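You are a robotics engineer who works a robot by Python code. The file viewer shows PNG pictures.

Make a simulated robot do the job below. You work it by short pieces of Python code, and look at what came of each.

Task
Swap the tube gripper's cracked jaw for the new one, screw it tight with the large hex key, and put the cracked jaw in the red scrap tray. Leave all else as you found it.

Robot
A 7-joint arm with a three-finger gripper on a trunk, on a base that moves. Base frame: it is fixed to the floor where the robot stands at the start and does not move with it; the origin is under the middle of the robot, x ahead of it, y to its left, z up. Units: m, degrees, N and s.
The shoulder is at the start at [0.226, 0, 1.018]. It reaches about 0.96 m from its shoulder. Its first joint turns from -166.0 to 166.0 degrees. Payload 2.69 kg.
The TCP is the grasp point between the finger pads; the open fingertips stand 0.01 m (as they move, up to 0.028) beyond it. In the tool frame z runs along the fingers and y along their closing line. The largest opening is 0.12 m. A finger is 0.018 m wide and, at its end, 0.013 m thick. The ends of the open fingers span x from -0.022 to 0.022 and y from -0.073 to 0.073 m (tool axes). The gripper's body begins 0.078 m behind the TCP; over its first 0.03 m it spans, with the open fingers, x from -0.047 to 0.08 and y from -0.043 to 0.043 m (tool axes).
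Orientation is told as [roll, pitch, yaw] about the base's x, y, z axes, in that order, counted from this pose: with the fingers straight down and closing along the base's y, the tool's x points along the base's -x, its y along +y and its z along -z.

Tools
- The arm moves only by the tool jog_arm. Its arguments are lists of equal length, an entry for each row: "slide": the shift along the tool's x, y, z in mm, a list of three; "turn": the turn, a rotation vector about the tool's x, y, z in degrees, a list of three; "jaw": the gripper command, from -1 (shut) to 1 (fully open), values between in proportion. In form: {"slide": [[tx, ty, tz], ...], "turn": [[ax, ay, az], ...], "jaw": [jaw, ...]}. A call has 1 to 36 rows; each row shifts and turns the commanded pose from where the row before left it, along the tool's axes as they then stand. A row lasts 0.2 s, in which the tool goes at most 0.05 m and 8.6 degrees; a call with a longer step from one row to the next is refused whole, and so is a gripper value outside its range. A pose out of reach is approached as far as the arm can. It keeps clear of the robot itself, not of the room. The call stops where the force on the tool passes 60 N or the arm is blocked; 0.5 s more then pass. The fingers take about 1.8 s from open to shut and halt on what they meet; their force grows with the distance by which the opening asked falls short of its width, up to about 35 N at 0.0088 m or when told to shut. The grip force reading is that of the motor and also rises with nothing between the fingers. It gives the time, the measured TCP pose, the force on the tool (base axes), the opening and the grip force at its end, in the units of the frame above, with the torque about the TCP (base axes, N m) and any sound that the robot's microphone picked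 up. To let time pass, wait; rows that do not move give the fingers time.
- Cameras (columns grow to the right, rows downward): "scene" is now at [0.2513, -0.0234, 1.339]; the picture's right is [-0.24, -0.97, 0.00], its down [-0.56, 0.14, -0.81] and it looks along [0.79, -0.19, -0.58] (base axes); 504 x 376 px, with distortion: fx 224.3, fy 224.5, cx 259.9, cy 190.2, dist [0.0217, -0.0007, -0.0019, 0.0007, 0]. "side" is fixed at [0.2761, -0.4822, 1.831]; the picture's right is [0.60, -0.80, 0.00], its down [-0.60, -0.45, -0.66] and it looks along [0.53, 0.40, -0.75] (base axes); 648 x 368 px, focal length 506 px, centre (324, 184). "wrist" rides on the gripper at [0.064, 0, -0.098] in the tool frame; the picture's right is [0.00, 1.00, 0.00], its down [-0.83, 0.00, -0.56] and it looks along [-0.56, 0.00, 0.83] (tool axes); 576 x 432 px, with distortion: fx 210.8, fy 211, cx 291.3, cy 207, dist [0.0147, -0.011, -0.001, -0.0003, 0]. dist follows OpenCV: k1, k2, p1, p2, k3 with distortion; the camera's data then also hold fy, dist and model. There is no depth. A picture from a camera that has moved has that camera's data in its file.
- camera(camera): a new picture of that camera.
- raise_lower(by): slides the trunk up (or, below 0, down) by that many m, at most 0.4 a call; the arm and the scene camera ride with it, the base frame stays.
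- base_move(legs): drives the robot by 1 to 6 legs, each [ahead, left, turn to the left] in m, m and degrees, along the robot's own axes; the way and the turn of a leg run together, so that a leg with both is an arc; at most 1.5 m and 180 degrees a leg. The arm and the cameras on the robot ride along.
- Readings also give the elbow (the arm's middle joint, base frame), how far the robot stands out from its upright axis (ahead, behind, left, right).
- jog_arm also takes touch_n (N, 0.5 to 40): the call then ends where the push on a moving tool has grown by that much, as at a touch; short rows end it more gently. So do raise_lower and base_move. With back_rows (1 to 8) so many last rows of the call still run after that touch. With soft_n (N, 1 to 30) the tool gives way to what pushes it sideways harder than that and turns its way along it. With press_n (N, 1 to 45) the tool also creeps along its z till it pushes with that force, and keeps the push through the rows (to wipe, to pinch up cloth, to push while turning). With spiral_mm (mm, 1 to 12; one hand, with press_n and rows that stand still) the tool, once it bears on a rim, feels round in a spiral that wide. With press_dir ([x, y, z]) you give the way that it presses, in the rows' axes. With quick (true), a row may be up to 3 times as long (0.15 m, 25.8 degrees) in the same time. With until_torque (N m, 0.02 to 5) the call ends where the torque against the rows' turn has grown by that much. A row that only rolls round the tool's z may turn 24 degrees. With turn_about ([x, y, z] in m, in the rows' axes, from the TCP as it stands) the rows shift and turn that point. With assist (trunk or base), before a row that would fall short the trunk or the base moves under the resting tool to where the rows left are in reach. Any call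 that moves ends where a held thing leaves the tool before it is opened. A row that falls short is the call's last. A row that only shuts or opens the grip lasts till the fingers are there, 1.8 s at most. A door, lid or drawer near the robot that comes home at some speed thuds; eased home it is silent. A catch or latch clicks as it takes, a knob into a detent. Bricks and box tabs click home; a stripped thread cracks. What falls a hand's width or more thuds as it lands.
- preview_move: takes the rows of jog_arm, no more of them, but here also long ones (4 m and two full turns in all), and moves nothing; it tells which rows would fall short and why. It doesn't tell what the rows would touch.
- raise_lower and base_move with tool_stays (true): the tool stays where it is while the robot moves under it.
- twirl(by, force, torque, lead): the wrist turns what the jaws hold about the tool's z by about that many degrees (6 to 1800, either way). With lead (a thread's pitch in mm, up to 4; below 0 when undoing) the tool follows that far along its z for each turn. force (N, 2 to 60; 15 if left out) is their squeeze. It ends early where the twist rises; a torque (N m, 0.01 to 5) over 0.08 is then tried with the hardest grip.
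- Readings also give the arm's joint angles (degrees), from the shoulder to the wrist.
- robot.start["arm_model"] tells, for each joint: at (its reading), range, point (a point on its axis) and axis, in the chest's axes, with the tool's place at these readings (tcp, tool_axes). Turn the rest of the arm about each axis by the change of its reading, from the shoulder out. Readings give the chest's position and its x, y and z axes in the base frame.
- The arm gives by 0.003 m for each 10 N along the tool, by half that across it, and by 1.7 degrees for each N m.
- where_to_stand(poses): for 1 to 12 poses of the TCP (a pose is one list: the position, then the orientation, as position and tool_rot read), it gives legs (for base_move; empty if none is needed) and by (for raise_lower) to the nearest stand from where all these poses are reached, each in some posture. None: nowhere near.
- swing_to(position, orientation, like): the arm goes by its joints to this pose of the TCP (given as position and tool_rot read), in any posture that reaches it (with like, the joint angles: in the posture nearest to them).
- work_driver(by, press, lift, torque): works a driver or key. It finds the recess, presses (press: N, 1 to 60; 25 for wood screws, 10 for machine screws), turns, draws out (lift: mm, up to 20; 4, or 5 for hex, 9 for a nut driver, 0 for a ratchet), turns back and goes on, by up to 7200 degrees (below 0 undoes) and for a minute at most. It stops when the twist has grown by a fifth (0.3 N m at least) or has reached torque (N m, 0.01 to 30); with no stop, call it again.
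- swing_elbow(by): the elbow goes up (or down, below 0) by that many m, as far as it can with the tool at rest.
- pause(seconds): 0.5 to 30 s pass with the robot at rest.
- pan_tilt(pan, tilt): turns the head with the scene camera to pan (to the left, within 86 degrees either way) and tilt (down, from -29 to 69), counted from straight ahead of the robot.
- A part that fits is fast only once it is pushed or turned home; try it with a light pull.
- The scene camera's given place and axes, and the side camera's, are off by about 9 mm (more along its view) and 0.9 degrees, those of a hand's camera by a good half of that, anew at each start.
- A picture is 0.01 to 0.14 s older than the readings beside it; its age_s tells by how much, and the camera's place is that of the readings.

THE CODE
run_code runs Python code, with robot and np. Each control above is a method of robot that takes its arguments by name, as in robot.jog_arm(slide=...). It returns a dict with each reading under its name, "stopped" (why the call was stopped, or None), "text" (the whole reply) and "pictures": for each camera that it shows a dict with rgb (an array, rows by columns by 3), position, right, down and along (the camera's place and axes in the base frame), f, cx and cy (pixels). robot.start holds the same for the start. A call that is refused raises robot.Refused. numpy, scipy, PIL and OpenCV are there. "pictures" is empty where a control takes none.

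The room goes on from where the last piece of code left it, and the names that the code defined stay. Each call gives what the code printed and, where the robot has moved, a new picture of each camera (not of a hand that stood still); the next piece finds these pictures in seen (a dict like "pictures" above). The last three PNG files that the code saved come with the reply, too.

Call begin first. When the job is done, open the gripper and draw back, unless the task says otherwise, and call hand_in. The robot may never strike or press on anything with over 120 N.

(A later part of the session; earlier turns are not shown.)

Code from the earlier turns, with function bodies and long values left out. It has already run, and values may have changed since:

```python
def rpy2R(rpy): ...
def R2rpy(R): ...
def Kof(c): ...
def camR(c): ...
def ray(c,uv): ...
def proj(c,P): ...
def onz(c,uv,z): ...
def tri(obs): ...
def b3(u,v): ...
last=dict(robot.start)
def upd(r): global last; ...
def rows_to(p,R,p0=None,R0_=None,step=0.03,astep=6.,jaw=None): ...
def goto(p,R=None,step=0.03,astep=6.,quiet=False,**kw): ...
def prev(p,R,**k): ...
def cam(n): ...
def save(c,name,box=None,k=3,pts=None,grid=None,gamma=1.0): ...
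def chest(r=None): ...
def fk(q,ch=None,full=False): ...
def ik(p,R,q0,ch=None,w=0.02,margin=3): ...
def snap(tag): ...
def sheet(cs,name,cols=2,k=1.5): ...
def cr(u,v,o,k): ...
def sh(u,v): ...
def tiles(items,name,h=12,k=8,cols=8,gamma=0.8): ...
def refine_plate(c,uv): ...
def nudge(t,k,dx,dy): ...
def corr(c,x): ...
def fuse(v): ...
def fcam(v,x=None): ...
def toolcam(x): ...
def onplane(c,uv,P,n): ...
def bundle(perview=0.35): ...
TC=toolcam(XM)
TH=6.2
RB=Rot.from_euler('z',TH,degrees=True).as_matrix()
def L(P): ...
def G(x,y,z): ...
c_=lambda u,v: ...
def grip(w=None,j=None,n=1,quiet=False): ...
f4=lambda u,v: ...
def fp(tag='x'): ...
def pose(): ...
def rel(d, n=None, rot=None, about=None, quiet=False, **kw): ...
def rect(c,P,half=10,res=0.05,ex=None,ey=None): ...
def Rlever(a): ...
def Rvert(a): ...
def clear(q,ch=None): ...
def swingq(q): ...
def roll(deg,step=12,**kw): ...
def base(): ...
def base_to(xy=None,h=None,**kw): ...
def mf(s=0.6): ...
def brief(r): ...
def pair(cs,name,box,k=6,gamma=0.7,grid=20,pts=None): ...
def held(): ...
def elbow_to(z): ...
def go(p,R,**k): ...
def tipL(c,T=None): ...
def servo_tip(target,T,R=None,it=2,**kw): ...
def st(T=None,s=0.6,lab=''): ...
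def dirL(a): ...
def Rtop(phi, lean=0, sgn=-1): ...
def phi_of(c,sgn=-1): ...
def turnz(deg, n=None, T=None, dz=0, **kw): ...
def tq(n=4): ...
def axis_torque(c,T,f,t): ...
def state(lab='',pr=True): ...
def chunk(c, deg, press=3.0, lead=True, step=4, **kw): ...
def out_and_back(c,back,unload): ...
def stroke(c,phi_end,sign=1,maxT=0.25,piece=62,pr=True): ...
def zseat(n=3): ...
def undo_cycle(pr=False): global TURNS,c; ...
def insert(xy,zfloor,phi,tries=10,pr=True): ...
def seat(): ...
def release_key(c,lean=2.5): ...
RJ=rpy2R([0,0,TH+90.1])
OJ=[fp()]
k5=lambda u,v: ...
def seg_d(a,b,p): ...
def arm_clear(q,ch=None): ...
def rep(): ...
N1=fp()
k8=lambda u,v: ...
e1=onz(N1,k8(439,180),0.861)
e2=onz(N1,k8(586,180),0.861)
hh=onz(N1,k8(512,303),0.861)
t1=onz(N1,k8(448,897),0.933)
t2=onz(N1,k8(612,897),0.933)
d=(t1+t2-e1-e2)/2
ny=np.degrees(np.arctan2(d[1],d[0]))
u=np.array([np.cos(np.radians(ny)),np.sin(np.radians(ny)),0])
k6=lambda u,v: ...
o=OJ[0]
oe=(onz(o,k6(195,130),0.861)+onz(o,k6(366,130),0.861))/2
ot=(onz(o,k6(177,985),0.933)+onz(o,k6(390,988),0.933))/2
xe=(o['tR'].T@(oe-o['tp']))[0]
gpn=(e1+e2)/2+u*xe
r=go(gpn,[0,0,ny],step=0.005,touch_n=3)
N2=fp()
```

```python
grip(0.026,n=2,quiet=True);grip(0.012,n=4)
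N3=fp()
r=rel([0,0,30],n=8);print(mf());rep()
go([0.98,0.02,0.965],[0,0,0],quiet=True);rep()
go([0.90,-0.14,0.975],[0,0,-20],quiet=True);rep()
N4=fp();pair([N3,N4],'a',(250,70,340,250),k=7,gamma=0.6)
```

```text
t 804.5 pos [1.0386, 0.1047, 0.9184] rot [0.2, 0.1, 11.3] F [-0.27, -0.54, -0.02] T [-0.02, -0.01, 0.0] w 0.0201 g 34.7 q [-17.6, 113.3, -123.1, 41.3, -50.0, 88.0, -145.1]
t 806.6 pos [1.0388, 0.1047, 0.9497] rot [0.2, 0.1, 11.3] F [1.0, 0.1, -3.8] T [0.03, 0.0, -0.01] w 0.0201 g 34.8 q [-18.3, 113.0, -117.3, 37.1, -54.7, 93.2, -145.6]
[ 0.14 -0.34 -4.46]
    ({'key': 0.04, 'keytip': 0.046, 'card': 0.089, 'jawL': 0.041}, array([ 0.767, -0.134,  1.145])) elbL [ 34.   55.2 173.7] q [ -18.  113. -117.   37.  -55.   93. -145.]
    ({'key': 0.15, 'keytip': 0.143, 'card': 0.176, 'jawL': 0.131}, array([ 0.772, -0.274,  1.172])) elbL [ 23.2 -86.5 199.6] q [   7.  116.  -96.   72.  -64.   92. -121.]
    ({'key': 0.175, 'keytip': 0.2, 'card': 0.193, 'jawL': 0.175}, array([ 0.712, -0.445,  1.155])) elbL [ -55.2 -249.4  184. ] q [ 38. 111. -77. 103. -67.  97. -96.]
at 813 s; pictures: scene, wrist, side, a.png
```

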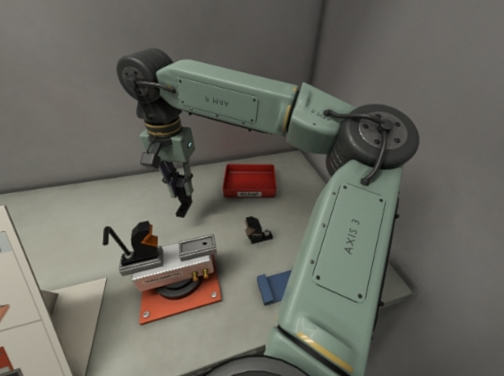

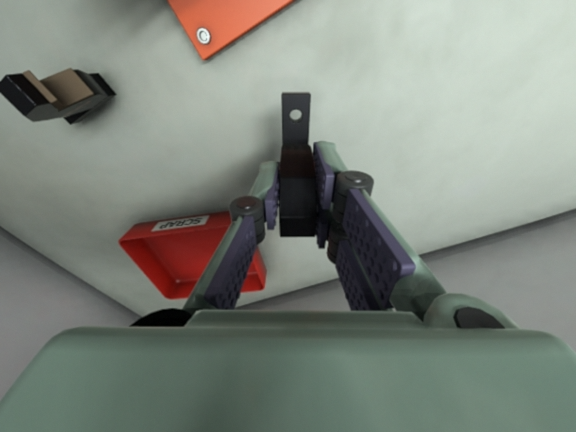

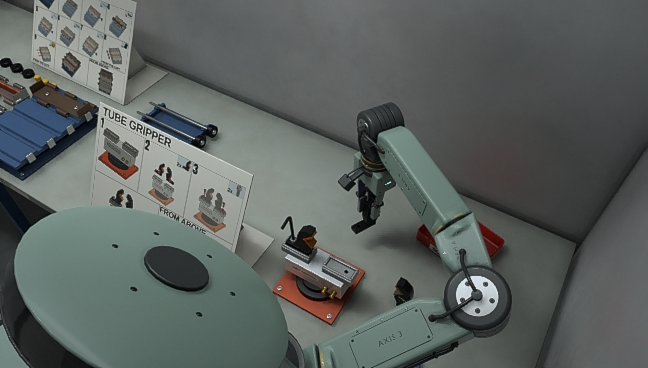

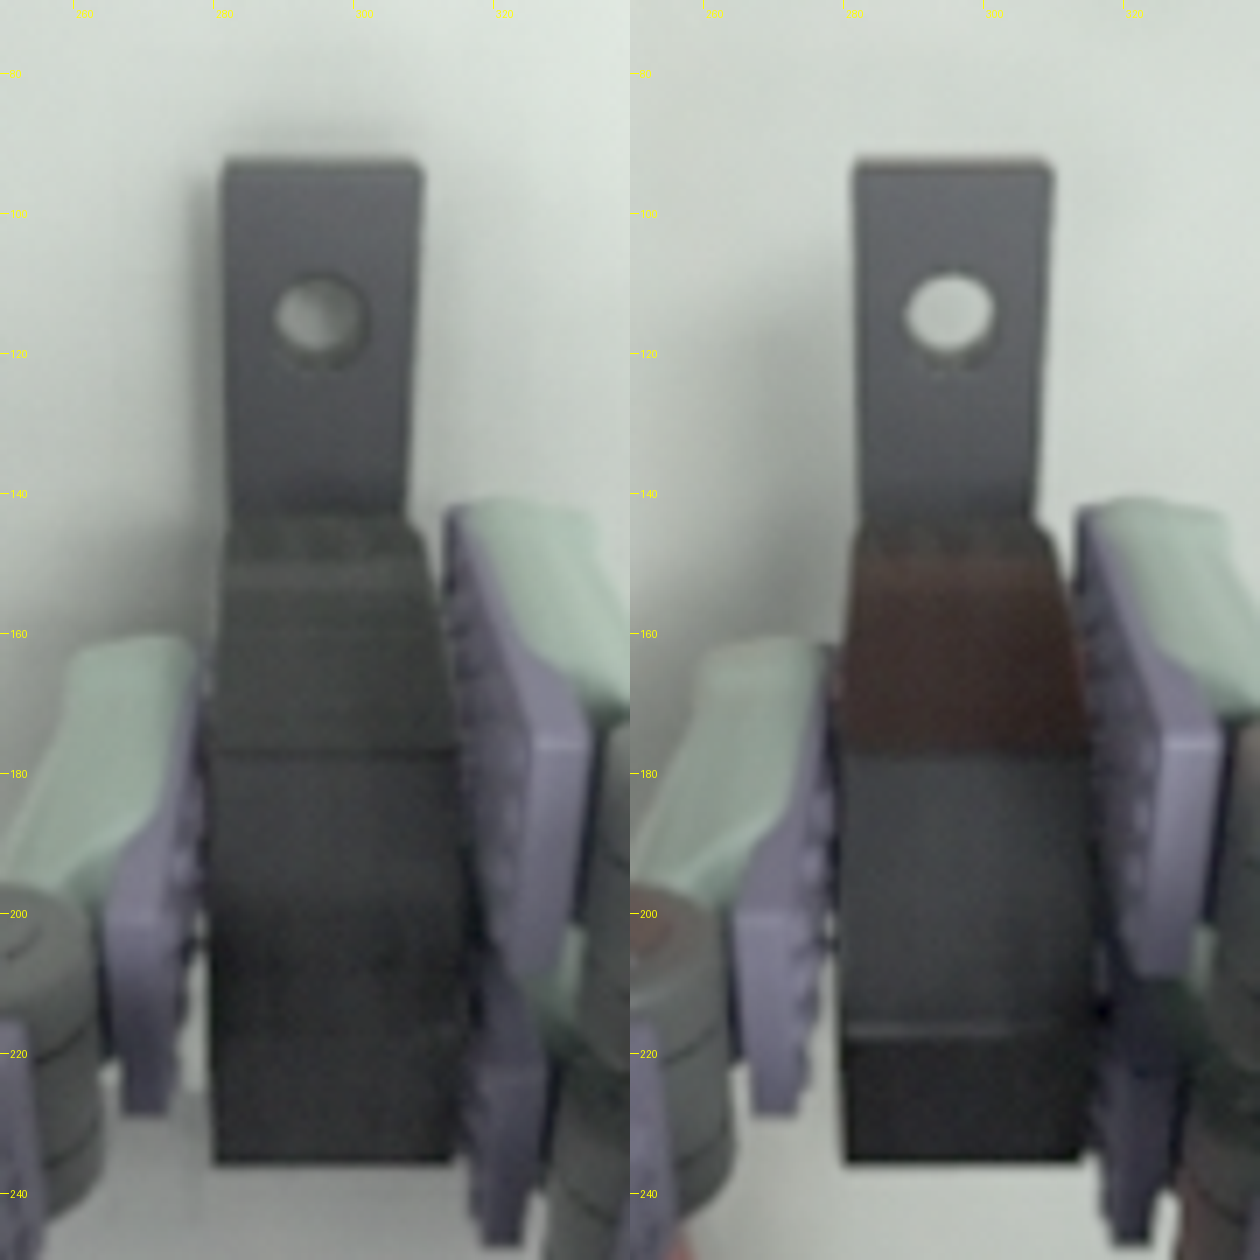

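```python
r=base_to([0.14,-0.14],tool_stays=True);rep()
go([0.86,-0.17,0.985],[0,0,-40],quiet=True);rep()
r=base_to(h=-30,tool_stays=True);rep()
if not r['stopped']: r=base_to([0.04,-0.045],tool_stays=True);rep()
elbow_to(1.17)
```

```text
t 815.9 pos [0.9008, -0.1404, 0.9734] rot [-0.3, -0.5, -19.7] F [0.5, -0.5, -4.1] T [0.04, 0.0, -0.01] w 0.0201 g 34.9 q [39.8, 108.3, -80.3, 88.2, -72.1, 99.7, -113.8]
  base [0.1389, -0.14, -4.9] [0.807, 0.306, 0.306, 0.306] tcpL [165.4  33.1   2.7] elbL [-128.8 -171.3  164.1]
    ({'key': 0.162, 'keytip': 0.174, 'card': 0.193, 'jawL': 0.148}, array([ 0.632, -0.374,  1.136])) elbL [-128.8 -171.3  164.1] q [  40.  108.  -80.   88.  -72.  100. -114.]
    ({'key': 0.168, 'keytip': 0.185, 'card': 0.193, 'jawL': 0.163}, array([ 0.595, -0.405,  1.152])) elbL [-165.9 -197.9  180.7] q [ 48. 111. -78.  96. -68.  99. -93.]
t 821.5 pos [0.86, -0.1733, 0.9849] rot [0.0, -0.1, -40.2] F [0.3, 0.9, -3.3] T [0.03, -0.04, 0.01] w 0.0201 g 35.2 q [8.5, 113.2, -83.2, 88.0, -67.0, 97.1, -88.0]
  base [0.1388, -0.1385, -30.1] [0.686, 0.306, 0.38, 0.306] tcpL [121.3   4.8  14.2] elbL [-154.6 -227.1  191.7]
    ({'key': 0.168, 'keytip': 0.188, 'card': 0.195, 'jawL': 0.166}, array([ 0.614, -0.433,  1.162])) elbL [-154.6 -227.1  191.7] q [  8. 113. -83.  88. -67.  97. -88.]
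t 824.9 pos [0.8601, -0.1761, 0.9849] rot [0.0, 0.0, -40.3] F [1.0, 0.8, -3.8] T [-0.02, 0.04, 0.0] w 0.0201 g 34.6 q [3.5, 110.0, -87.9, 61.6, -73.2, 101.1, -110.1]
  base [0.0434, -0.0432, -30.5] [0.82, 0.306, 0.352, 0.306] tcpL [121.1   2.   14.2] elbL [-212.9 -105.9  171.6]
    ({'key': 0.157, 'keytip': 0.159, 'card': 0.199, 'jawL': 0.145}, array([ 0.54 , -0.321,  1.14 ])) elbL [-212.9 -105.9  171.6] q [   4.  110.  -88.   62.  -73.  101. -110.]
elbow [0.5292, -0.3112, 1.1675] [3.2, 115.5, -97.2, 61.6, -64.3, 96.1, -112.1] None
at 826 s; pictures: scene, wrist, side
```

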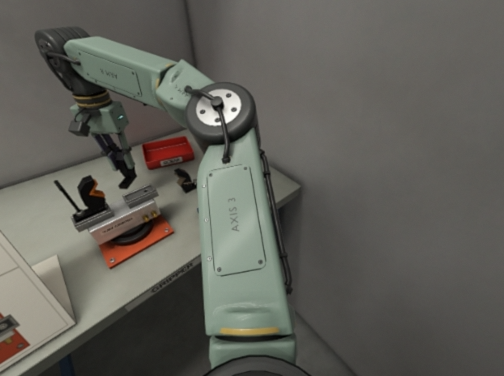

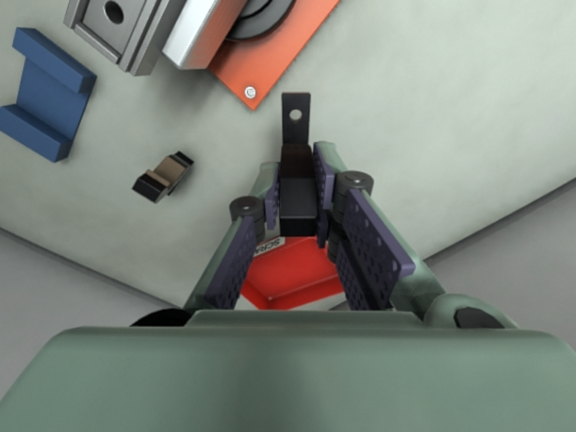

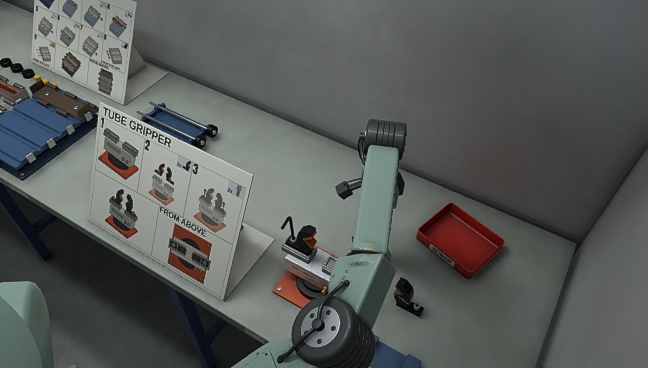

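```python
k7=lambda u,v:cr(u%630,v,(250,70),7)
zf=N3['tp'][2]-0.861;print(zf)
HT=onplane(TC,k7(951,320),[0,0,zf],[0,0,1]);print(HT*1000,onplane(TC,k7(953,159),[0,0,zf],[0,0,1])*1000,onplane(TC,k7(963,1165),[0,0,zf-0.072],[0,0,1])*1000)
go(G(90,0,72),[0,0,-60],quiet=True)
brief(roll(204,step=8))
HB=HT+[0,0,0.010]   # hole at the foot's underside
go(G(0.7,0.3,0)-RJ@HB,RJ,quiet=True)
c=servo_tip(G(0.7,0.3,-9),HB,RJ,touch_n=3);print(tipL(c,HB),R2rpy(c['tR']),mf())
save(c,'a',box=(250,70,340,170),k=10,gamma=0.7,grid=20)
```

```text
0.05741213575920823
[30.6057 -0.4959 57.4121] [44.8368 -0.5019 57.4121] [-18.2643   0.4054 -14.5879]
t 832.9 pos [0.8293, -0.1814, 1.0431] rot [-0.1, 0.1, 95.6] F [-0.2, 0.4, -4.9] T [0.03, -0.01, -0.01] w 0.0201 g 34.0 q [7.5, 119.1, -90.8, 64.9, -63.2, 101.2, 113.8]
[ 1.1 -0.1 -8.8] [ 0.1207 -0.0794 96.3309] [-0.2  -0.2  -3.89]
at 837 s; pictures: scene, wrist, side, a.png
```

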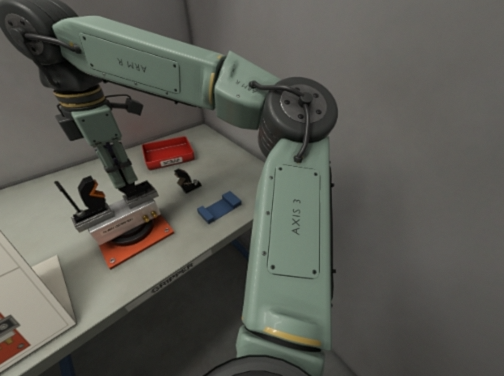

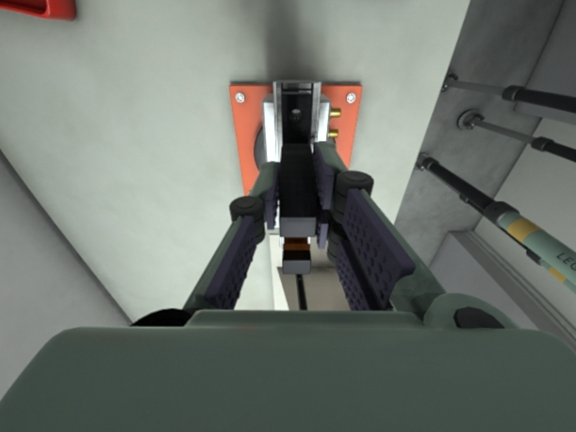

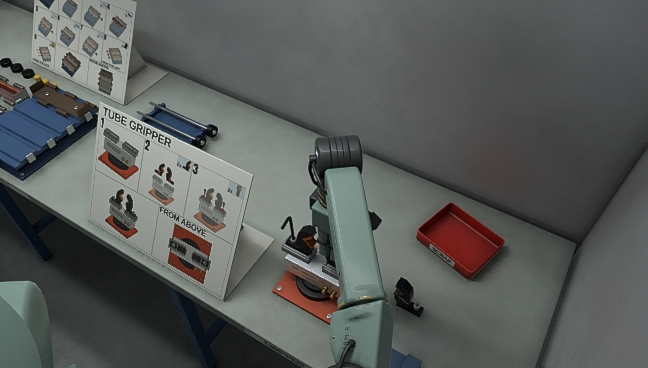

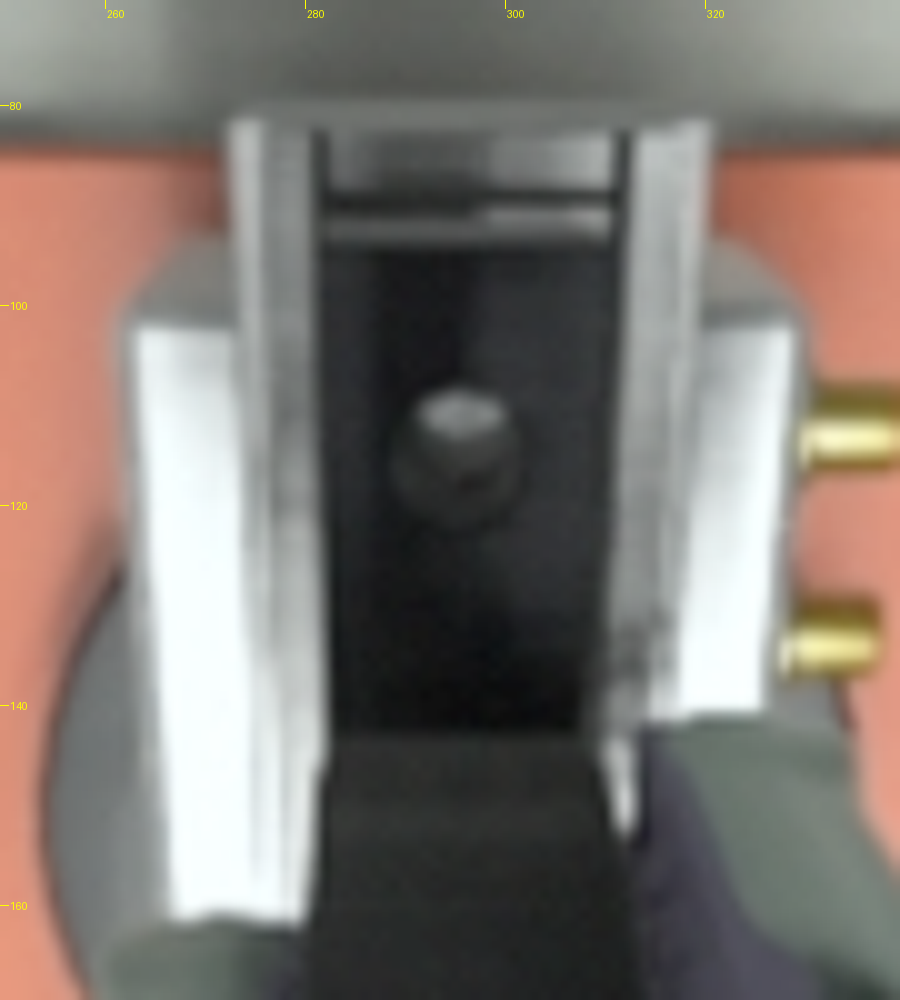

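```python
rel(RB@[-0.4,0,0],n=1,quiet=True)
r=rel([0,0,-12],n=18,touch_n=4)
c=st(HB)
for i in range(6):
    if last['mean force'][2]>2: break
    f=np.array(last['mean force']);rel([f[0]*.15,f[1]*.15,-0.7],n=1,quiet=True);c=st(HB)
save(c,'a',box=(250,70,340,170),k=10,gamma=0.6,grid=20)
```

```text
t 841.4 pos [0.7364, -0.16, 1.0201] rot [0.2, 0.0, 96.3] F [-0.4, 0.2, -2.2] T [-0.05, 0.01, 0.01] w 0.0201 g 35.0 q [20.4, 114.7, -77.6, 91.5, -64.5, 100.8, 129.5]
   | stopped in row 17: the force on the tool changed by as much as was asked; the commanded pose now lies on the row's line, as far along as the tool got
 tip [  0.4   0.2 -18.4] F [-0.2 -0.  -2.5] T [-0.09  0.01  0.02] w 0.0201 g 34.7
 tip [  0.4   0.2 -18.4] F [-0.4 -0.2 -2.6] T [-0.04  0.06 -0.01] w 0.0201 g 33.9
 tip [  0.4   0.4 -18.6] F [ 0.4  0.3 -0.3] T [-0.13  0.06  0.04] w 0.0201 g 34.5
 tip [  0.4   0.4 -18.5] F [0.2 0.2 2.3] T [-0.1   0.    0.02] w 0.0201 g 35.0
at 845 s; pictures: scene, wrist, side, a.png
```

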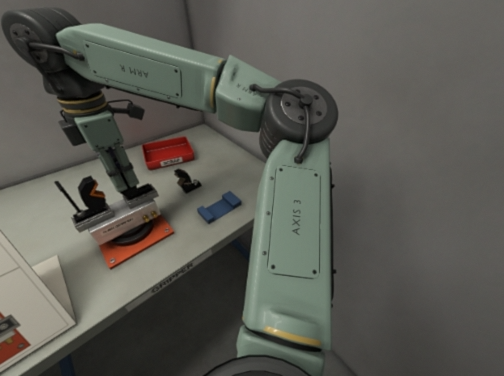

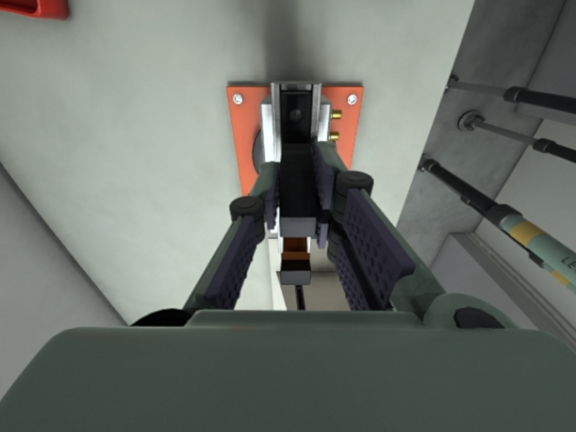

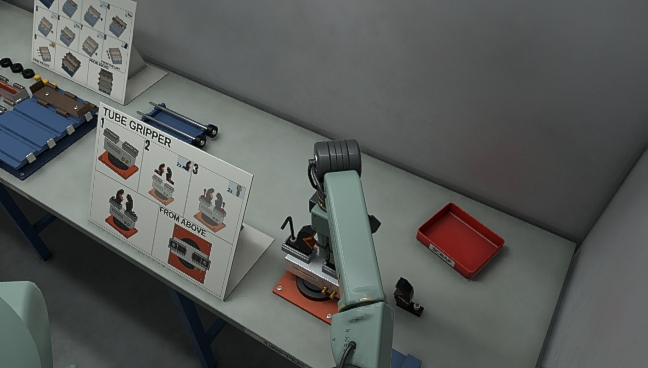

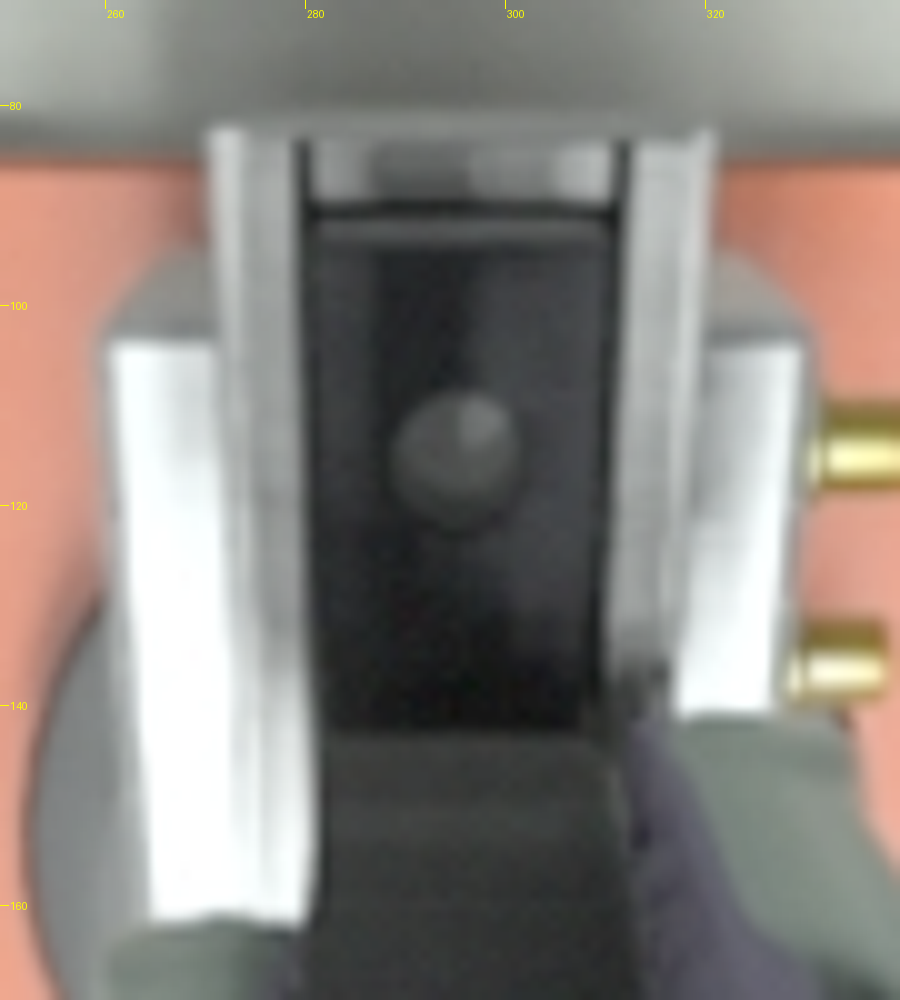

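```python
rel([0,0,0.7],n=1,quiet=True)
grip(0.028,n=3,quiet=True);grip(0.042,n=2,quiet=True)
NS=fp()
rel([0,0,48],n=8,quiet=True)
go(G(40,-120,70),RJ,quiet=True)
grip(0.06,n=2,quiet=True)
go(G(49.5,-150,0),[0,0,TH+111],quiet=True);Q1=fp()
go(G(49.5,-185,-45),[0,0,TH+90],quiet=True);Q2=fp()
go(G(49.5,-160,-60),[0,0,TH+90],quiet=True,touch_n=3);Q3=fp()
pair([Q1,Q2,Q3],'a',(260,110,335,290),k=8,gamma=0.6,grid=10)
```

```text
at 859 s; pictures: scene, wrist, side, a.png
```

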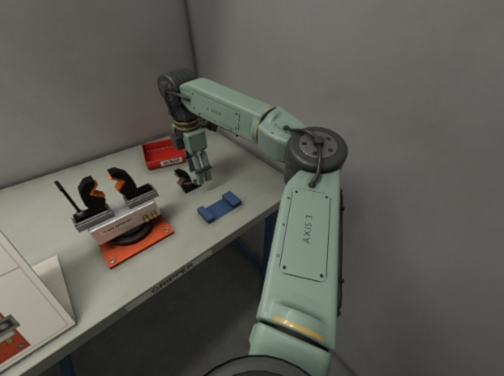

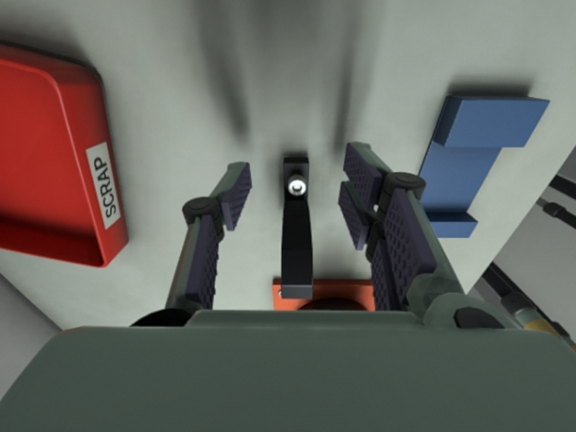

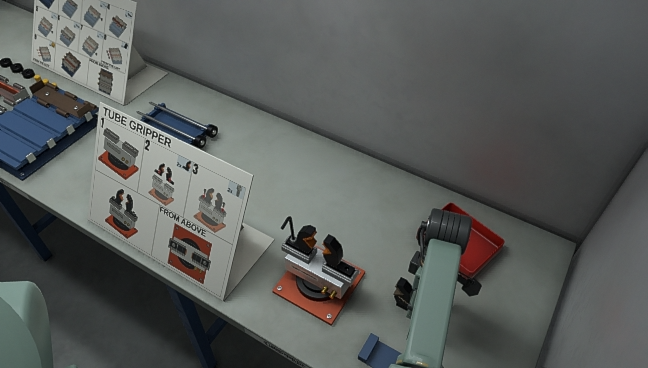

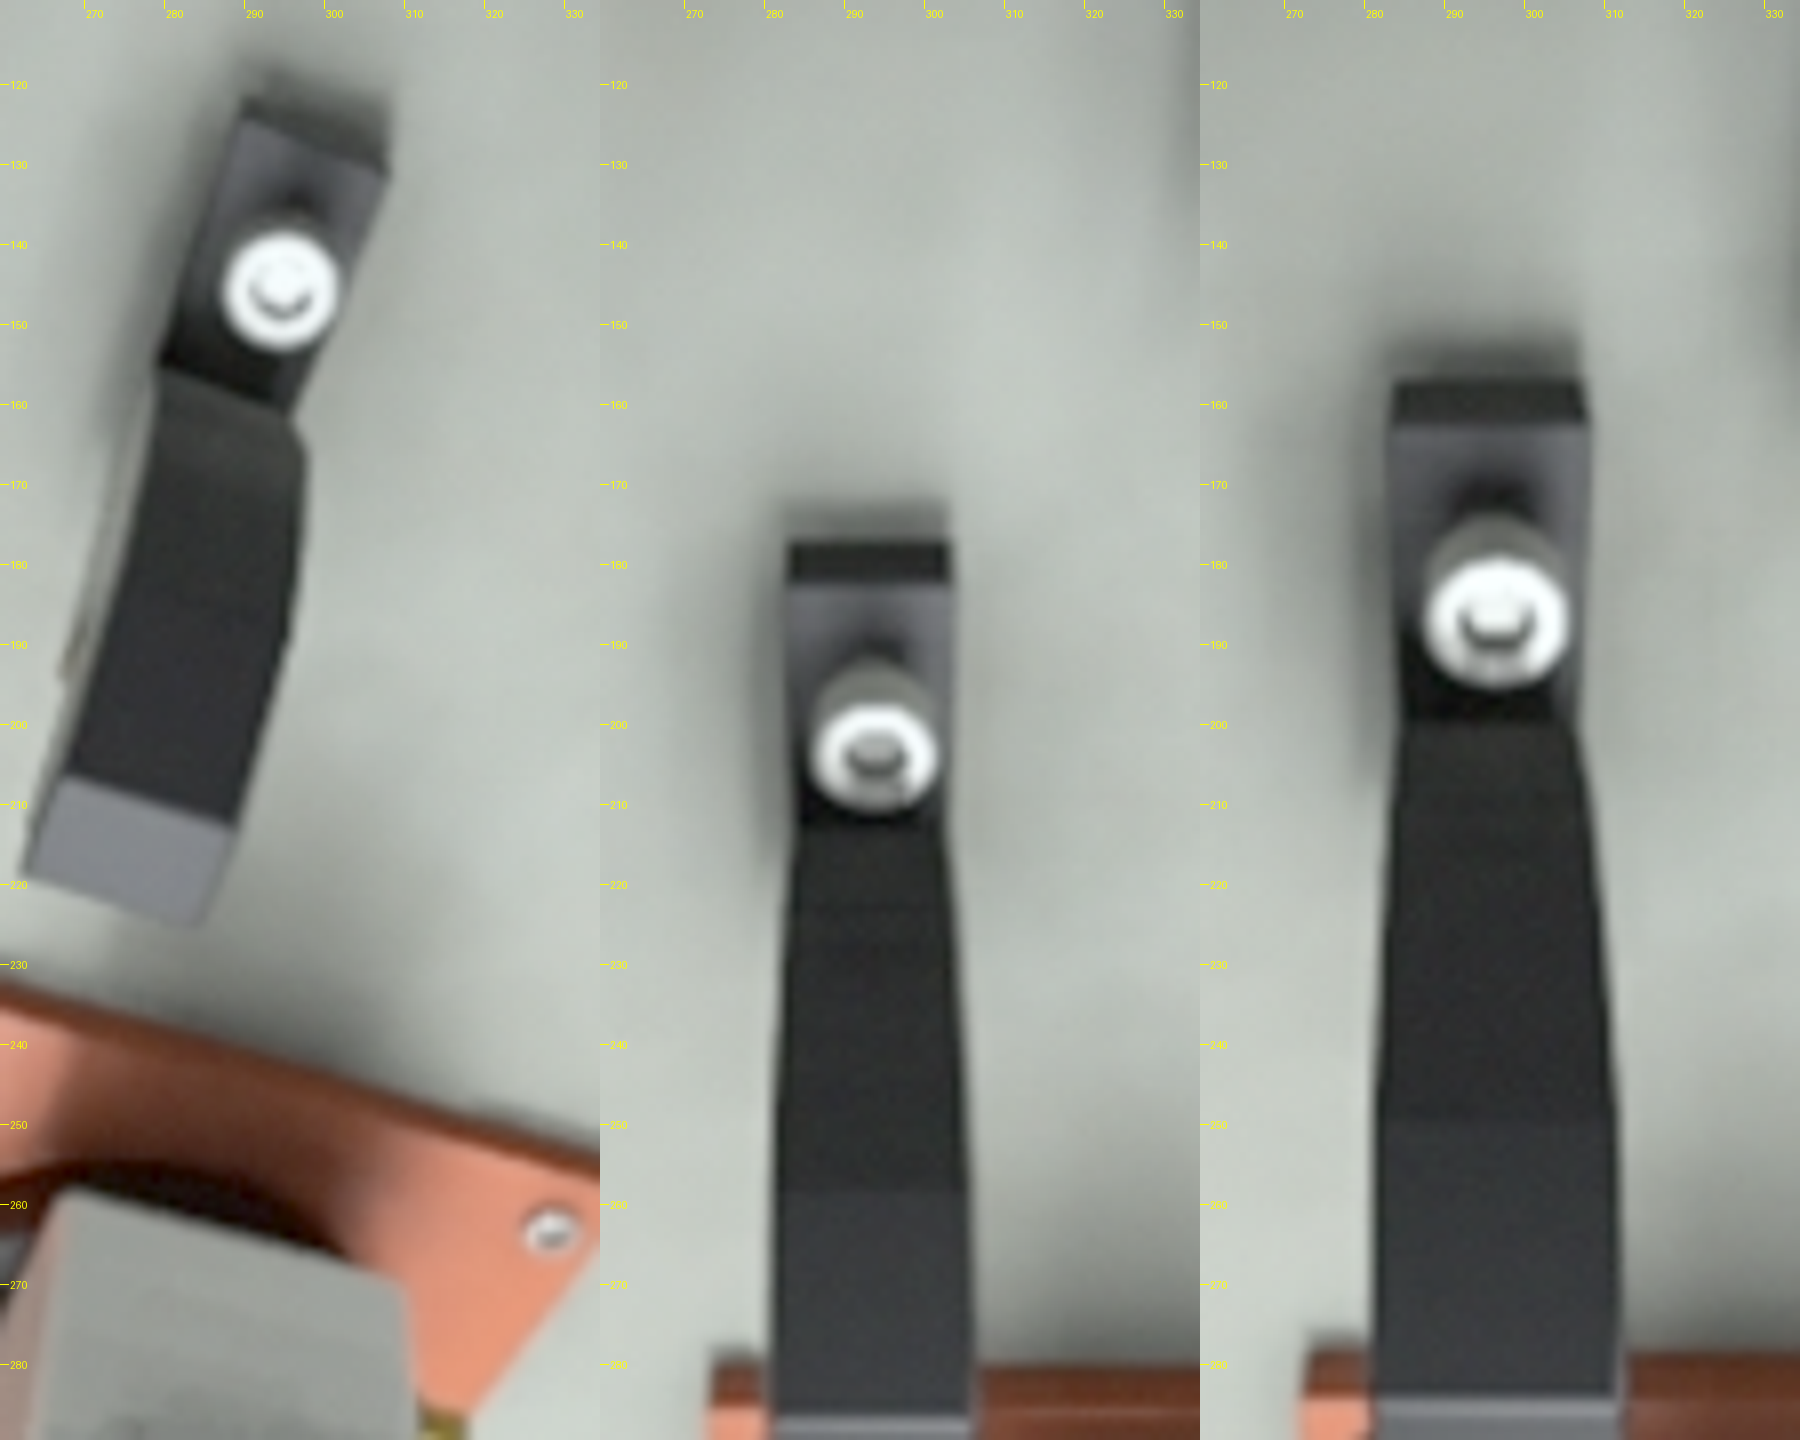

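```python
k8=lambda u,v:cr(u%600,v,(260,110),8);k6=lambda u,v:cr(u%540,v,(250,70),6)
Hh,e=tri([(Q1,k8(281,291)),(Q2,k8(874,758)),(Q3,k8(1497,622)),(OJ[0],k6(285,284)),(OJ[1],k6(815,213))]);print('head',L(Hh),e)
for n,obs in [('end L',[(Q1,k8(240,118)),(Q2,k8(785,587)),(Q3,k8(1388,425)),(OJ[0],k6(195,130))]),('end R',[(Q1,k8(392,178)),(Q2,k8(955,587)),(Q3,k8(1593,425)),(OJ[0],k6(366,130))]),('base L',[(Q1,k8(160,368)),(Q3,k8(1398,720)),(OJ[0],k6(202,427))]),('base R',[(Q1,k8(292,420)),(Q3,k8(1580,720)),(OJ[0],k6(353,427))]),('shoulder',[(Q2,k8(868,1192)),(Q3,k8(1498,1120)),(OJ[0],k6(283,625))])]:
    P,e=tri(obs);print(n,L(P),(RB.T@(P-Hh)*1000).round(1),e)
```

```text
head [  49.5 -146.3  -93.8] [0.0007, 0.0007, 0.0002, 0.0003, 0.0003]
end L [  59.6 -159.1 -108.9] [ 10.1 -12.8 -15.1] [0.0009, 0.0009, 0.0003, 0.0004]
end R [  40.5 -159.5 -108.2] [ -9.  -13.2 -14.4] [0.0006, 0.0006, 0.0002, 0.0002]
base L [  59.1 -127.2 -107.6] [  9.6  19.1 -13.8] [0.0003, 0.0002, 0.0004]
base R [  40.3 -126.9 -108.3] [ -9.2  19.4 -14.5] [0.0005, 0.0002, 0.0005]
shoulder [  49.5 -126.9  -49.8] [ 0.  19.4 43.9] [0.0002, 0.0002, 0.0001]
at 859 s; pictures: none, as the robot has not moved
```

```python
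RS=rpy2R([0,0,TH+90+21]);HS=np.array([0,0.0005,0.0175])   # head top in the tool frame
go(Hh-RS@HS+RS@[0.014,0,-0.02],RS,quiet=True)
grip(0.021,n=2,quiet=True)
r=go(Hh-RS@HS+RS@[0.008,0,0],RS,step=0.004,touch_n=2.5)
c=servo_tip(Hh+RS@[0.003,0,0],HS,RS,touch_n=2.5);cs=[c]
c=servo_tip(Hh,HS,RS,touch_n=2.5);c=st(HS);cs.append(c)
pair(cs,'a',(255,130,345,260),k=8,gamma=0.6,grid=10,pts=[proj(TC,[HS])]*2)
```

```text
t 863.0 pos [0.8088, -0.3367, 0.8958] rot [0.3, -0.2, 117.5] F [-0.2, -0.5, 0.0] T [-0.01, 0.0, -0.02] w 0.0208 g 0.1 q [25.7, 101.3, -86.7, 76.4, -79.7, 96.0, 83.7]
 tip [  49.1 -146.   -94.2] F [0.3 0.4 0.1] T [ 0.01 -0.03 -0.02] w 0.0208 g 0.0
at 867 s; pictures: scene, wrist, side, a.png
```

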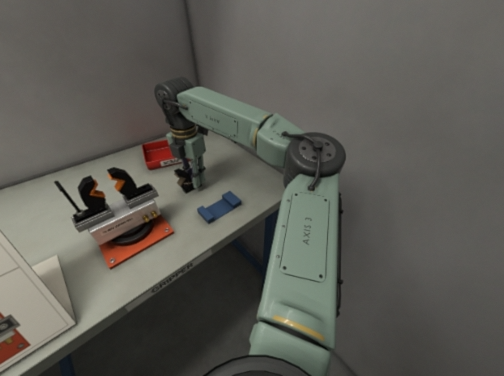

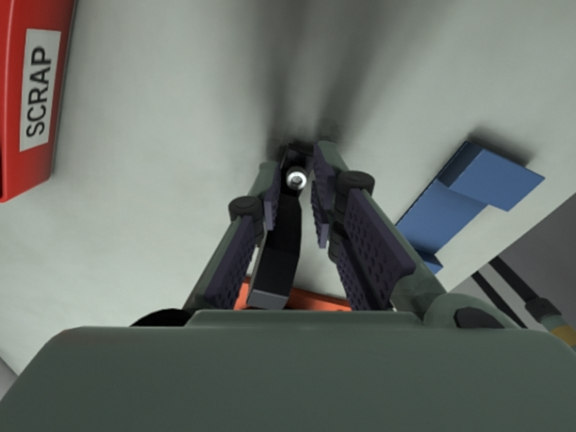

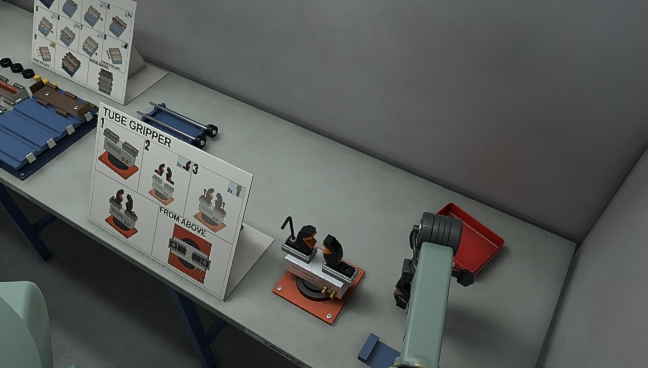

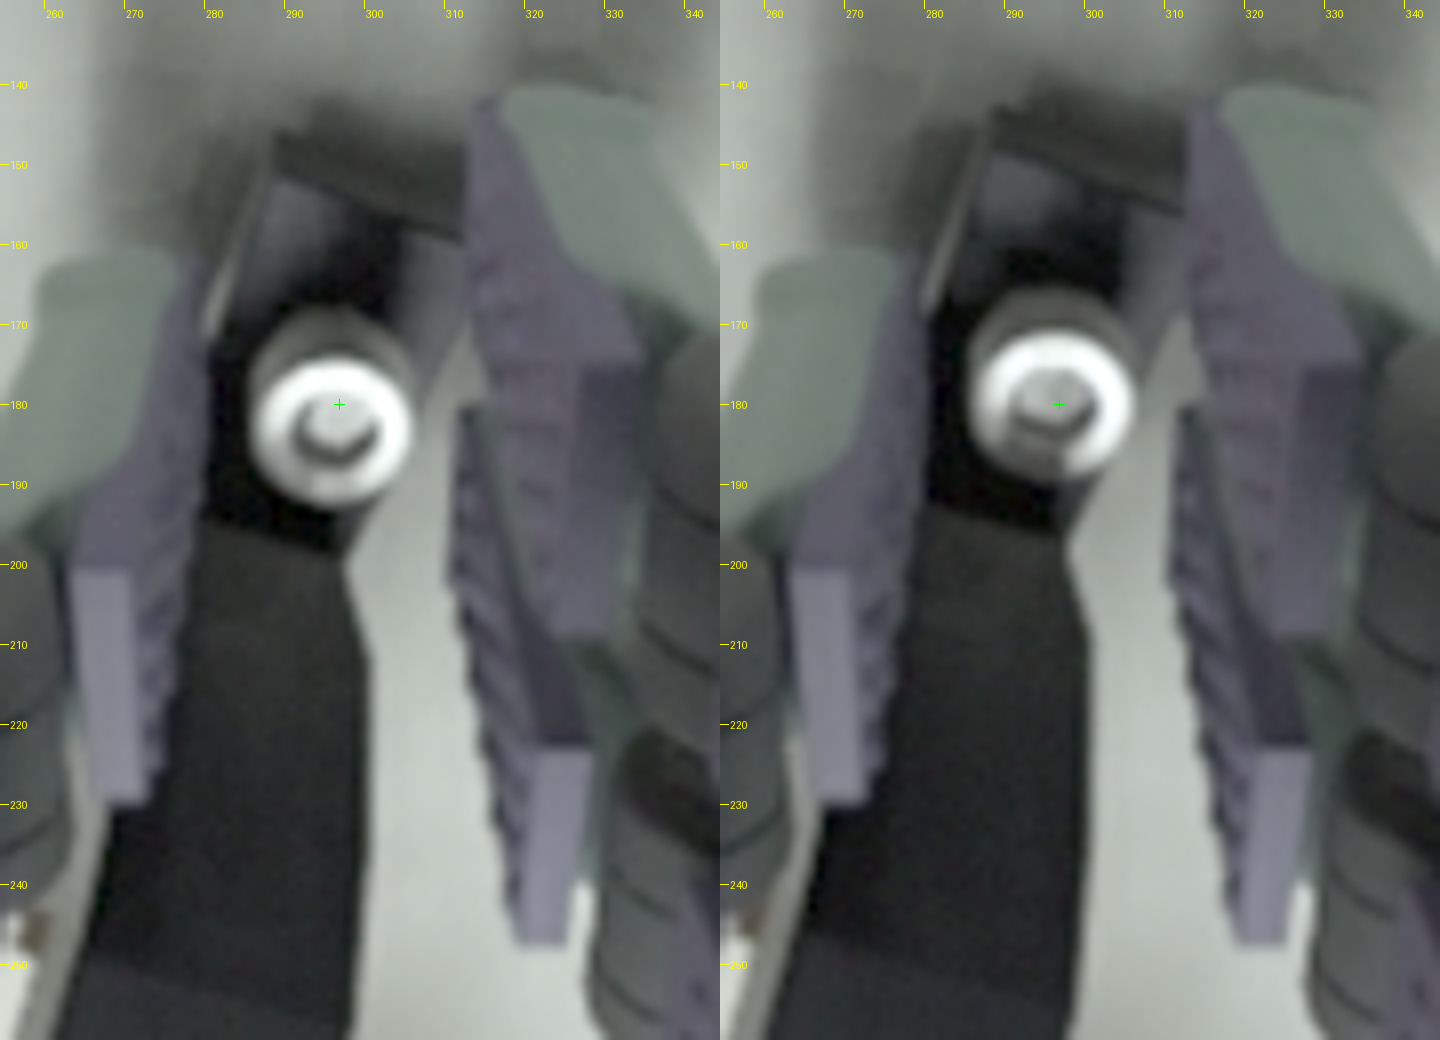

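```python
grip(0.0145,n=3);grip(0.0088,n=4);c=st(HS);cs=[c]
for dz in (5,7,10):
    r=rel([0,0,dz],n=int(dz),touch_n=2.5,quiet=True);c=st(HS);cs.append(c)
    if r['stopped']: break
pair(cs,'a',(268,140,325,230),k=8,gamma=0.6,grid=10)
```

```text
t 868.0 pos [0.8045, -0.3309, 0.8947] rot [-0.1, -0.3, 116.9] F [-0.04, 0.08, 0.2] T [0.01, -0.01, -0.01] w 0.0149 g 0.0 q [26.3, 101.2, -86.6, 78.4, -79.5, 95.5, 85.6]
t 869.2 pos [0.8045, -0.3309, 0.8946] rot [-0.1, -0.2, 116.8] F [-0.01, 0.05, -0.3] T [0.0, -0.02, 0.0] w 0.0116 g 11.3 q [26.3, 101.2, -86.6, 78.4, -79.5, 95.5, 85.6]
 tip [  49.2 -146.   -94.2] F [ 0.2 -0.2  0.2] T [ 0.01 -0.01  0.  ] w 0.0116 g 11.1
 tip [  50.3 -145.7  -89.7] F [ 0.2 -0.3 -0. ] T [0.   0.   0.02] w 0.0116 g 10.3
 tip [  49.8 -146.2  -82.6] F [ 0.3 -0.2  0.2] T [0.   0.01 0.04] w 0.0116 g 10.8
 tip [  49.4 -146.3  -72.5] F [-0.   0.  -0.2] T [-0.02  0.01  0.  ] w 0.0116 g 10.6
at 877 s; pictures: scene, wrist, side, a.png
```

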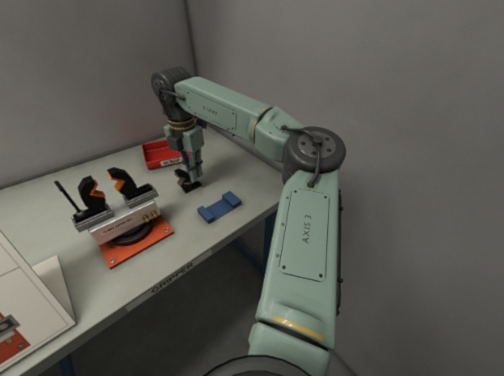

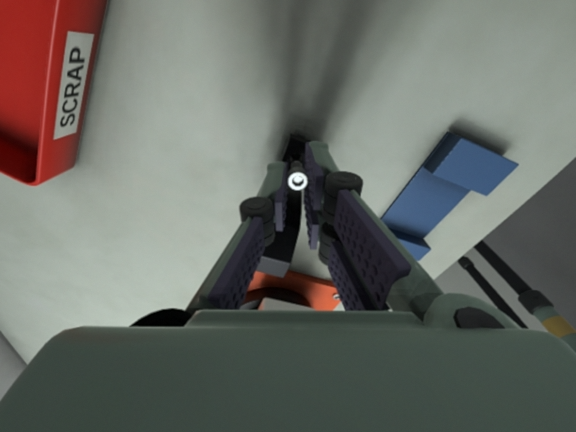

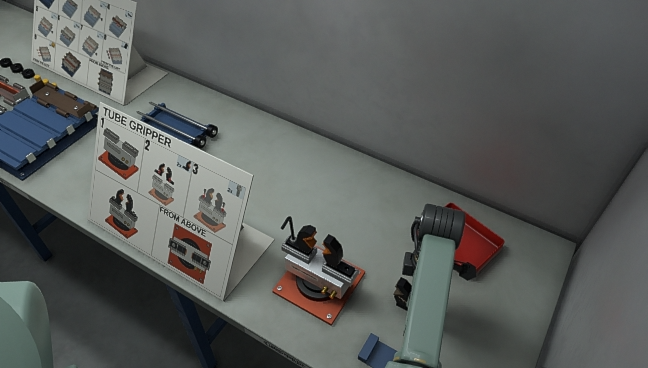

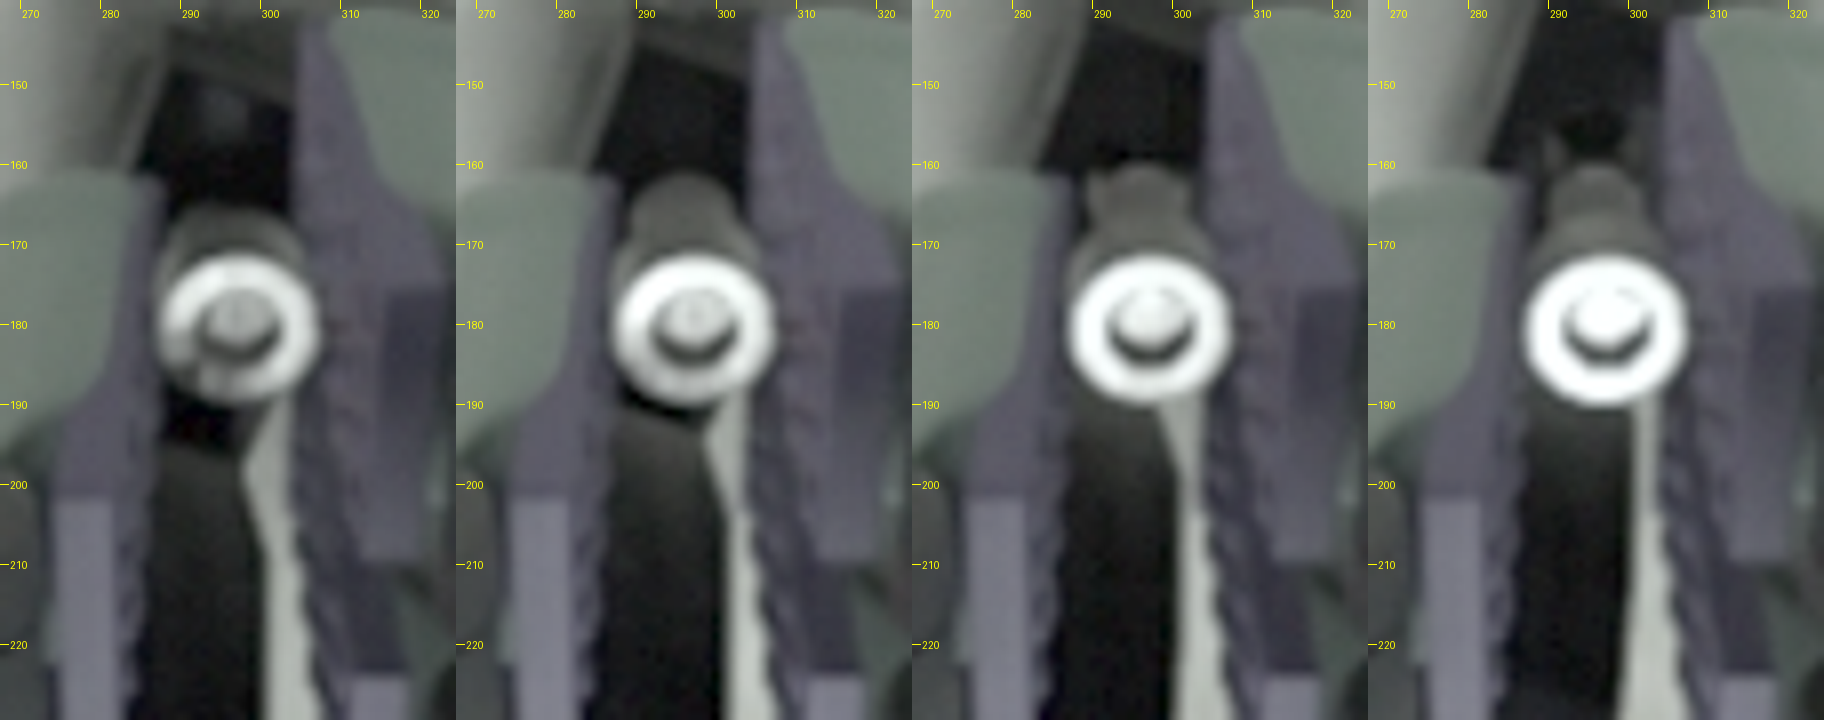

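```python
print(proj(TC,[[0.004,0.0007,0.043],[0.0033,0.0007,0.043],[0,0.0007,0.0175],[0,0,0.043]]))
ST=np.array([-0.0003,0.0005,0.043])
rel(RB@[0,-15,0],n=4,quiet=True)
rel([0,0,70],n=10,quiet=True)
go(G(20,-70,10)-RS@ST,RS,quiet=True,step=0.008)
go(G(0.7,-14,-3)-RS@ST,RS,quiet=True,step=0.008)
c0=fp()
c=servo_tip(G(0.6,0.2,-6),ST,RS,touch_n=2.5,it=3);c=st(ST)
pair([c0,c],'a',(262,130,332,230),k=12,gamma=0.5,grid=10,pts=[proj(k,[G(0.6,0.2,-8.5),G(0.6,-4.3,-8.5)]) for k in (c0,c)])
```

```text
[[296.777  159.0531]
 [296.76   159.983 ]
 [297.2878 180.0538]
 [295.7241 164.2974]]
 tip [ 0.7  0.2 -5.9] F [-0.4 -0.3  0.3] T [-0.01 -0.01 -0.02] w 0.0116 g 10.7
at 889 s; pictures: scene, wrist, side, a.png
```

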